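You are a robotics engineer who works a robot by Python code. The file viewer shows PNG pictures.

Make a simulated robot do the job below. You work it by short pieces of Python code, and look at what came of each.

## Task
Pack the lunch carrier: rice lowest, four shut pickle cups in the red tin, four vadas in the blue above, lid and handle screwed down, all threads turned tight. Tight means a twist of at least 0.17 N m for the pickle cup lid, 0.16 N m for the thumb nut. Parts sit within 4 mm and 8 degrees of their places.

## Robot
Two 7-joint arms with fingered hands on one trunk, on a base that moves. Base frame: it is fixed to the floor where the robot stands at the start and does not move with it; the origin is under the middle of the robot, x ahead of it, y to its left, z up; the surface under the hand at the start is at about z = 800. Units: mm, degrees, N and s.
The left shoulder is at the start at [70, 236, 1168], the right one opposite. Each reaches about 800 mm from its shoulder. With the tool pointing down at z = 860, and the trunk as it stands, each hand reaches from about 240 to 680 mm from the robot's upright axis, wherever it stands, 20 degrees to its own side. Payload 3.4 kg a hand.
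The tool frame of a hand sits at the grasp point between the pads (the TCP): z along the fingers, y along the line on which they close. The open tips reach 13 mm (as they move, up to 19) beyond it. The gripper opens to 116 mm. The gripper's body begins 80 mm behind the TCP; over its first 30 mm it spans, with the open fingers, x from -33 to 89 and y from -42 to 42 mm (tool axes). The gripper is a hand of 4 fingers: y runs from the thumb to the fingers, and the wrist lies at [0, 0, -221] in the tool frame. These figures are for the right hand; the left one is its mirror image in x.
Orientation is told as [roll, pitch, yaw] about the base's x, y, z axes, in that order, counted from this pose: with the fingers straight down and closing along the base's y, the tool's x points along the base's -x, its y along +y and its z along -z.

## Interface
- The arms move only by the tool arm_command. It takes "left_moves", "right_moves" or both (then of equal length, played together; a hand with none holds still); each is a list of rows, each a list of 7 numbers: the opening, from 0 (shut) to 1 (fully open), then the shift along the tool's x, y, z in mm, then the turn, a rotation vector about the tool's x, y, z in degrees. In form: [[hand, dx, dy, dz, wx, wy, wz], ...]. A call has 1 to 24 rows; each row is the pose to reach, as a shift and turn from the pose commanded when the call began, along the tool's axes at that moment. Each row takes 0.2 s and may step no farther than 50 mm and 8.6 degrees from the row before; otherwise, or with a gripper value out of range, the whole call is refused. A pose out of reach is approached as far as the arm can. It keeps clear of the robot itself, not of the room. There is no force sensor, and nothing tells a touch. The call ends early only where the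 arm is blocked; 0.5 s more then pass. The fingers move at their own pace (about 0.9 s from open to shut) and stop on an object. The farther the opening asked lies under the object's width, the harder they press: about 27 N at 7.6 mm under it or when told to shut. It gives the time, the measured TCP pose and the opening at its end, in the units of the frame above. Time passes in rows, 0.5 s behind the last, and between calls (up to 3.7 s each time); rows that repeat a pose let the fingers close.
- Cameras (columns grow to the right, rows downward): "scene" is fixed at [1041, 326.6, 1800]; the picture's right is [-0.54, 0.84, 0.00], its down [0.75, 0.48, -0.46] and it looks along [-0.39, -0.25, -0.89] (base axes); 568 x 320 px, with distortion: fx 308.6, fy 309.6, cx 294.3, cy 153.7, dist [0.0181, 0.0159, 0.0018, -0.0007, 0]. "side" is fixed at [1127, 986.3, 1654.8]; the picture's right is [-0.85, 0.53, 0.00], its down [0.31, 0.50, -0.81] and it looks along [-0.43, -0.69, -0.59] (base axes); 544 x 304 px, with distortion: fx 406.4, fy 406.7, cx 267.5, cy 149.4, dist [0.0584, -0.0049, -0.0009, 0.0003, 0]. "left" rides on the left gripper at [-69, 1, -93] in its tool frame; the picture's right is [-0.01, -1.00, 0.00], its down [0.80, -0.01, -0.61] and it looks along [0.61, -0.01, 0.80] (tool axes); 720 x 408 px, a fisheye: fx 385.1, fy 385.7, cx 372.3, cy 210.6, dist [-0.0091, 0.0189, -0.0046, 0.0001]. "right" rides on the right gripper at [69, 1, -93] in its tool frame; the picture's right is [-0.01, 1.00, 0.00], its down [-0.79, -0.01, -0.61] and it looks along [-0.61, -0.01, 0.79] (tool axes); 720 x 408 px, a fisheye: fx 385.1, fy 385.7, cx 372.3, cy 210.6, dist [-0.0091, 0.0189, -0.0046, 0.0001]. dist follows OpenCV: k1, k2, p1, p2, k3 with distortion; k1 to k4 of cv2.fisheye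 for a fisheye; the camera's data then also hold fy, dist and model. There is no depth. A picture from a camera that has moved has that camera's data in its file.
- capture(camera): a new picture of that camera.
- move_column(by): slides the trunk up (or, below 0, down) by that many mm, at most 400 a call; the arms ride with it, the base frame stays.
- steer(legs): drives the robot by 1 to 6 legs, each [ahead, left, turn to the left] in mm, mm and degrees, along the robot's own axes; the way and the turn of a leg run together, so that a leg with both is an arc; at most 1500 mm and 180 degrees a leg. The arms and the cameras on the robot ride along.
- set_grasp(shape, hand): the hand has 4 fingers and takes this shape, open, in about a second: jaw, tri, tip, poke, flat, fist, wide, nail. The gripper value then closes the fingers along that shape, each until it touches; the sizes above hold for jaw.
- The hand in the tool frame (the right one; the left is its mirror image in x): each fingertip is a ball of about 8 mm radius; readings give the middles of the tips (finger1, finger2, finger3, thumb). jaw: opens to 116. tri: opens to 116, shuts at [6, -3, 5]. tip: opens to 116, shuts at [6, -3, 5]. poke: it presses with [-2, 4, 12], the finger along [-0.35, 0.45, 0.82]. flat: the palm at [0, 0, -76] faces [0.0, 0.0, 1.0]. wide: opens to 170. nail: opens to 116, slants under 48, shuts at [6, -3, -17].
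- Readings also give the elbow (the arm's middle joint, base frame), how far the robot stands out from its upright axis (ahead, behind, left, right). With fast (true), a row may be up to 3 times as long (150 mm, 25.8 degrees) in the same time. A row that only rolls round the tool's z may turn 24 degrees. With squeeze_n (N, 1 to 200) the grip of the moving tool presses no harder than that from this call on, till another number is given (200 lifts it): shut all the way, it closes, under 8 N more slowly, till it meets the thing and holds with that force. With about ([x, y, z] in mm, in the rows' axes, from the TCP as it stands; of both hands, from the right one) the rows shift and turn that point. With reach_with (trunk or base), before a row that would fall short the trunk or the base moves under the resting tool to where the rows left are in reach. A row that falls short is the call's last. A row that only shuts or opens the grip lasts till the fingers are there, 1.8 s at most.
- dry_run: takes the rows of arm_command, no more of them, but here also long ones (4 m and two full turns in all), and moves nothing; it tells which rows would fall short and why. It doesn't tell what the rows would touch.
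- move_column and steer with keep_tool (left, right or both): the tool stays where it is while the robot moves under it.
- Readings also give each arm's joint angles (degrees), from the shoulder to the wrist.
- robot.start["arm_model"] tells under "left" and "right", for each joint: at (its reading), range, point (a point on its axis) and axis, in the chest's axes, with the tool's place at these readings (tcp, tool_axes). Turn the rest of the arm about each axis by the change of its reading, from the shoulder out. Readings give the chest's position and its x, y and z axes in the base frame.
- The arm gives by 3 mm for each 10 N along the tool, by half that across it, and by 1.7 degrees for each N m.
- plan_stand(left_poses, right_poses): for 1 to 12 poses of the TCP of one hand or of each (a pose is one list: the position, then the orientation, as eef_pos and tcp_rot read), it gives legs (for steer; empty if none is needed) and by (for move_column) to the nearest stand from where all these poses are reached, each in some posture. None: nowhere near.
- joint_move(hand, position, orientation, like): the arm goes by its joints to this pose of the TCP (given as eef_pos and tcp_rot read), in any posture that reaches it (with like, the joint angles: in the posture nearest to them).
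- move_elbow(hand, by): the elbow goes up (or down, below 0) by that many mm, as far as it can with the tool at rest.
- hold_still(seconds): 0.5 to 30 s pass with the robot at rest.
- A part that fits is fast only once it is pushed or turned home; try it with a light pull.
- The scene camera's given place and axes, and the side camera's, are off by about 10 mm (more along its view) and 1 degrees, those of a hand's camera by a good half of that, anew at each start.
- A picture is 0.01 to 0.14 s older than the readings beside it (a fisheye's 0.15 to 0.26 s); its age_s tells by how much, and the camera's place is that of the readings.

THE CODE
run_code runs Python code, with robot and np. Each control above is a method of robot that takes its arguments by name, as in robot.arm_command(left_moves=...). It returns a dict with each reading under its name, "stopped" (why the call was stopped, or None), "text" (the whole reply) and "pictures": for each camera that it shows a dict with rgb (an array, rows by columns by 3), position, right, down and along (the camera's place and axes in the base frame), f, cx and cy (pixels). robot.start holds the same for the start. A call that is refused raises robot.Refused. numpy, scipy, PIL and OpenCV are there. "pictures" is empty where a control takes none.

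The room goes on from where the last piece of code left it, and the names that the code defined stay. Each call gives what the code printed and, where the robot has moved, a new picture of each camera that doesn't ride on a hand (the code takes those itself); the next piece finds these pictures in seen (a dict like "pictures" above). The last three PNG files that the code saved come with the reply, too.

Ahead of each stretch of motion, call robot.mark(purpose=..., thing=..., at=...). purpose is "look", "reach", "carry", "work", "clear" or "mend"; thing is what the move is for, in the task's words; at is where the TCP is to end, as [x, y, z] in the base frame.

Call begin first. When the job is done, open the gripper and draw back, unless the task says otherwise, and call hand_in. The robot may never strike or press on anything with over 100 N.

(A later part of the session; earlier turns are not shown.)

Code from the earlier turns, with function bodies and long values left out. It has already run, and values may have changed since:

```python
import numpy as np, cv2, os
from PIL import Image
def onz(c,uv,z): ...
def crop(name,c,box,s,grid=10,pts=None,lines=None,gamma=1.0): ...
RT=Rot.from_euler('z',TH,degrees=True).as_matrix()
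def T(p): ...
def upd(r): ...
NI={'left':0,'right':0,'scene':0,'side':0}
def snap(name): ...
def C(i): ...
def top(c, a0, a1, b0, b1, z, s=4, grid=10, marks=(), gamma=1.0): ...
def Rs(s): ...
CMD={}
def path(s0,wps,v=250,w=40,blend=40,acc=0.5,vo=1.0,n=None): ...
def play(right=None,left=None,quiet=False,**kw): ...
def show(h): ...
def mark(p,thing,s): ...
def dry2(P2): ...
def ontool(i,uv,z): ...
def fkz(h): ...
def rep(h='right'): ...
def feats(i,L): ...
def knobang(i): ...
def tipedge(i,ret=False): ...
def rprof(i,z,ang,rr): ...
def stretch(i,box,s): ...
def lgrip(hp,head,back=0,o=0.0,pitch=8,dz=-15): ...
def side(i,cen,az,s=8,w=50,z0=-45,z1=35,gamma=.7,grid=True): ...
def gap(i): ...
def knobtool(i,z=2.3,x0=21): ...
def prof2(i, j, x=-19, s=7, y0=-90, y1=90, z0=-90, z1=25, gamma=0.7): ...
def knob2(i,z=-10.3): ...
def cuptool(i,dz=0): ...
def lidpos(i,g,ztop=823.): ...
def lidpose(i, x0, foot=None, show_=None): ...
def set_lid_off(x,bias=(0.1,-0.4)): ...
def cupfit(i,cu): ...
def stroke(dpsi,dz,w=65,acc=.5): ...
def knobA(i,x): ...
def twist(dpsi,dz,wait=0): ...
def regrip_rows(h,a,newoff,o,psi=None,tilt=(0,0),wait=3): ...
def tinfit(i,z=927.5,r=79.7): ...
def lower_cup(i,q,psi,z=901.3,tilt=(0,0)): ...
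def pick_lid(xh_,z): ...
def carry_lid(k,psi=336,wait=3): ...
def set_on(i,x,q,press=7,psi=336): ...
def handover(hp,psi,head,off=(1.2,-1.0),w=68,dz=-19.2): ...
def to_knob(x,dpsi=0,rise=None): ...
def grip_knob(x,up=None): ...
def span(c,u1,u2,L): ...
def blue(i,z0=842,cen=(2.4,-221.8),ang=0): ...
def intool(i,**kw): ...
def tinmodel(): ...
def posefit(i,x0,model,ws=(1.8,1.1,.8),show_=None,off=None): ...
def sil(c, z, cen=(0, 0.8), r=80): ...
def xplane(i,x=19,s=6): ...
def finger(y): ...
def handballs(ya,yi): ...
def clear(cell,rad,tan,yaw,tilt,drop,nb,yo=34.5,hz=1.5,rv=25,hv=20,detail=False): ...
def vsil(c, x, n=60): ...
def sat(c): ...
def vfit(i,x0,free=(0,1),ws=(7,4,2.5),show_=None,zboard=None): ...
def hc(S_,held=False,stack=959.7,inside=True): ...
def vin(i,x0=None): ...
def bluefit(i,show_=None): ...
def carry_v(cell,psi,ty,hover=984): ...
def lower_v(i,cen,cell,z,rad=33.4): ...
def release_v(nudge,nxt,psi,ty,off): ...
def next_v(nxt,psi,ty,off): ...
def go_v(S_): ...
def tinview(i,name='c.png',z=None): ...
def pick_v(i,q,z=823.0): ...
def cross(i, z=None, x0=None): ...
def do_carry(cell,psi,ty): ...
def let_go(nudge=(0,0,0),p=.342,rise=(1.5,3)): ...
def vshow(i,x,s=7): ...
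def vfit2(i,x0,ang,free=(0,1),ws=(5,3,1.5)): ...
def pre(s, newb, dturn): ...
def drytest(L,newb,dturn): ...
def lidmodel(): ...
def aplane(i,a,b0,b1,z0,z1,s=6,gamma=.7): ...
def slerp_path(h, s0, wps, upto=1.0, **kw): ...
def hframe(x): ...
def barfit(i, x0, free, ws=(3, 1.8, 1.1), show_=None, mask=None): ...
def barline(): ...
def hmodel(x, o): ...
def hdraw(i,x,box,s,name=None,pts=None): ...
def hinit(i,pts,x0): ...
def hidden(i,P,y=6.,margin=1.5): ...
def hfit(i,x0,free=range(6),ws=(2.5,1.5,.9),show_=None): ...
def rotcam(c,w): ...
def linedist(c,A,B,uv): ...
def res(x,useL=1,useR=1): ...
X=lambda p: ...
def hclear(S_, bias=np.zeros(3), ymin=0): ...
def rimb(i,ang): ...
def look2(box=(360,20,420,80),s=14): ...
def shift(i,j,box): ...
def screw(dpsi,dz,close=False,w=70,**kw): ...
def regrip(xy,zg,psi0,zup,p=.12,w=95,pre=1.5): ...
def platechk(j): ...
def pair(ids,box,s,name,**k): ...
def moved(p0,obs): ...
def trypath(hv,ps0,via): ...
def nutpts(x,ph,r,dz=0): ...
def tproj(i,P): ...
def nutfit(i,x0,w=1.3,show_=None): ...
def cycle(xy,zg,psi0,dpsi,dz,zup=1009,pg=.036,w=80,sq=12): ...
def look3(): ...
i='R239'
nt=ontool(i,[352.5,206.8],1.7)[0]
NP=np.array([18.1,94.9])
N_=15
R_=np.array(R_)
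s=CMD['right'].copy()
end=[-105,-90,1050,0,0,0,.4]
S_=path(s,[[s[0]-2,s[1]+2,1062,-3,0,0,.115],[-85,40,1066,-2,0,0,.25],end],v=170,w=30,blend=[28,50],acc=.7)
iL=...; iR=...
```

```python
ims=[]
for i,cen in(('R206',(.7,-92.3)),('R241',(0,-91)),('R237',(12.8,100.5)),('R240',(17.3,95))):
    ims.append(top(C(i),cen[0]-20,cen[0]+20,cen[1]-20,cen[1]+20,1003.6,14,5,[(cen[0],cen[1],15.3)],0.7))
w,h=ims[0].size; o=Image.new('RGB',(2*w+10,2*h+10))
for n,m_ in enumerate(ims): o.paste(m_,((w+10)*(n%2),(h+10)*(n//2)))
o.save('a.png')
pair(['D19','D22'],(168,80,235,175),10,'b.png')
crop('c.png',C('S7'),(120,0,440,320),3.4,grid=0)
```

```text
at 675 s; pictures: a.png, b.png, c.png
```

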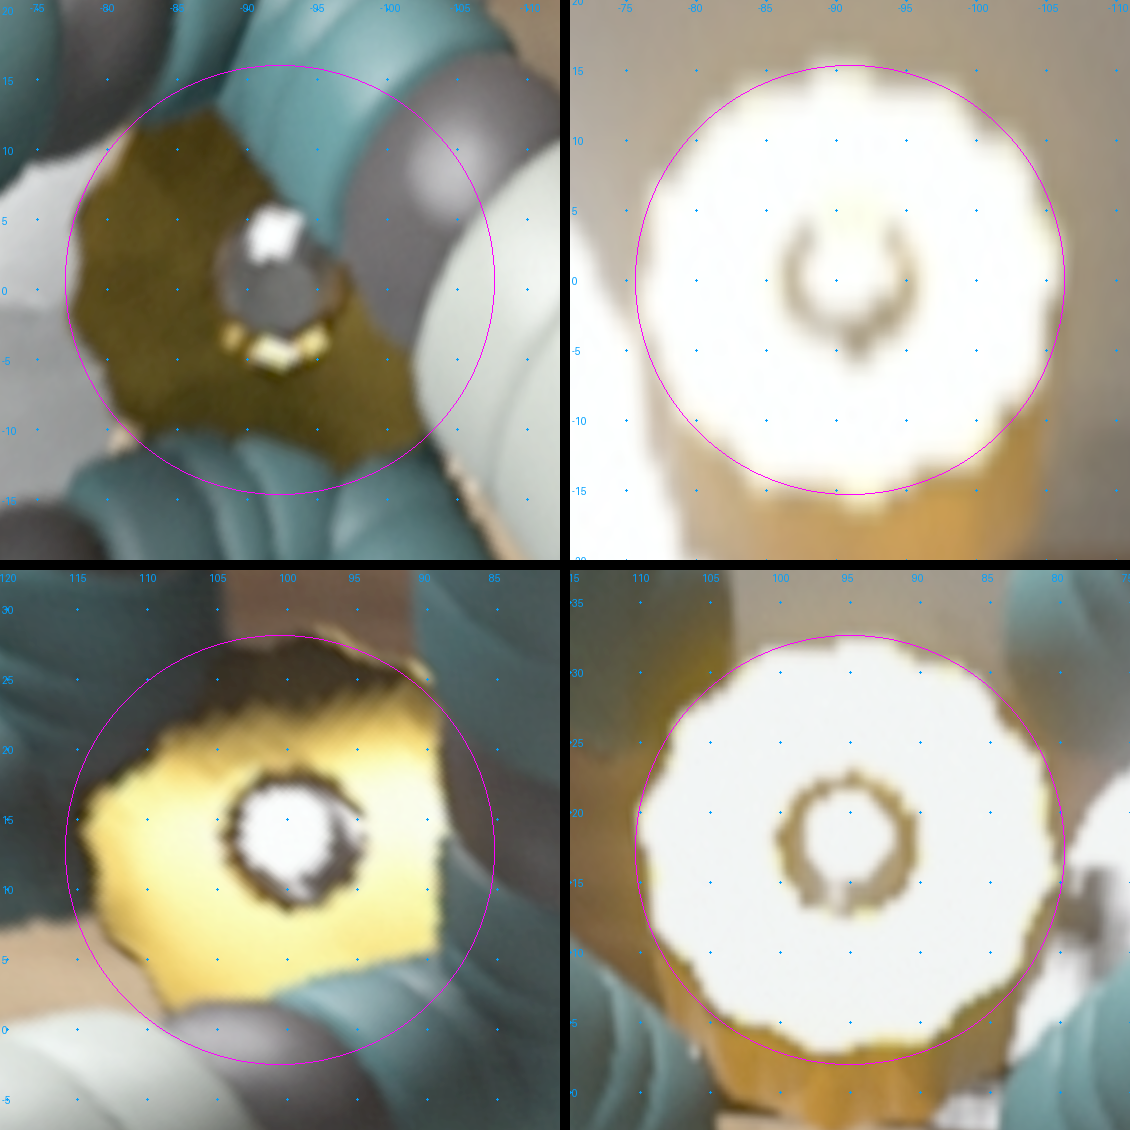

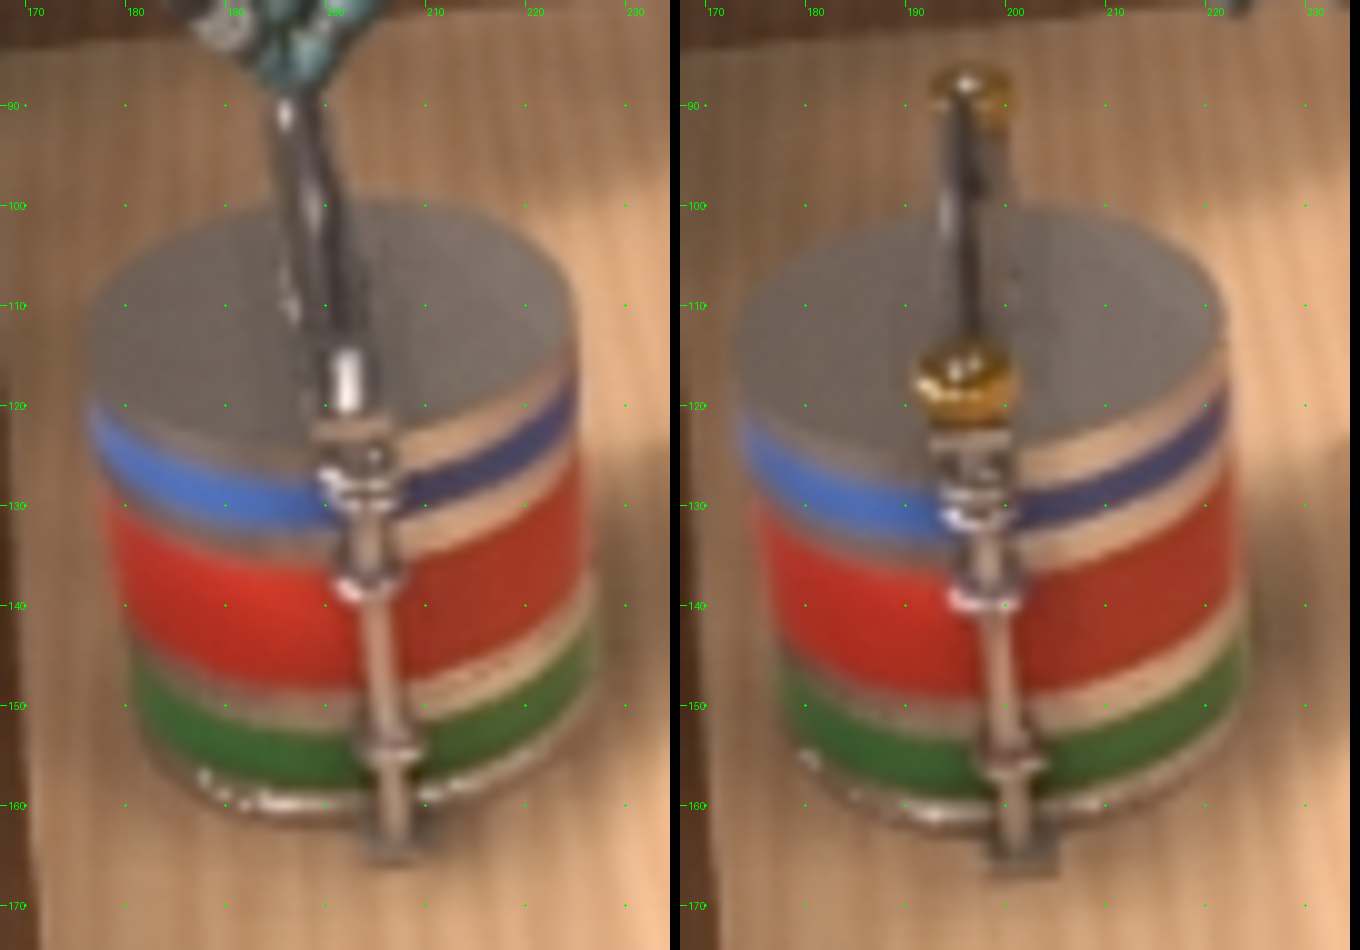

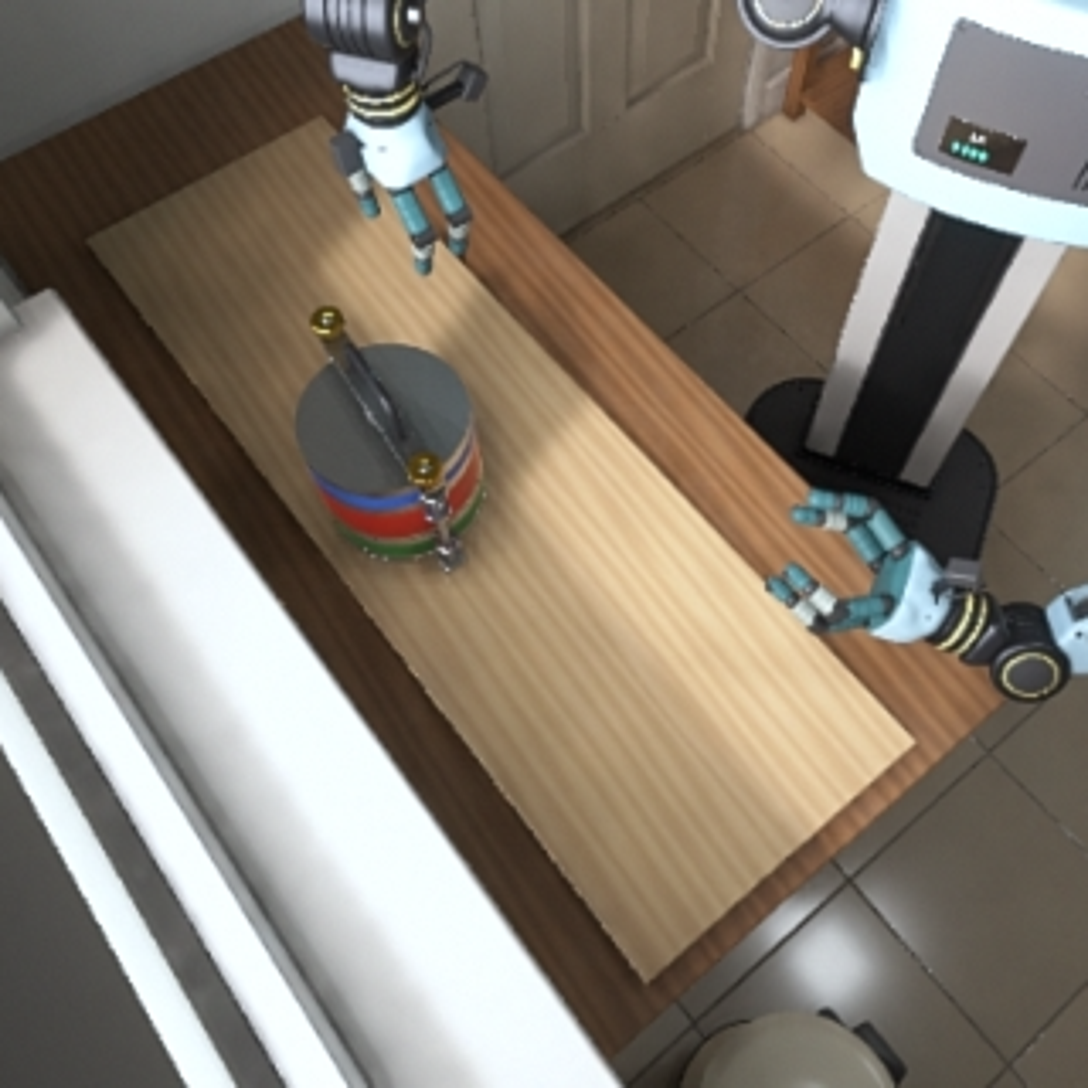

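Request:
hand_in()

```text
Handed in.
```

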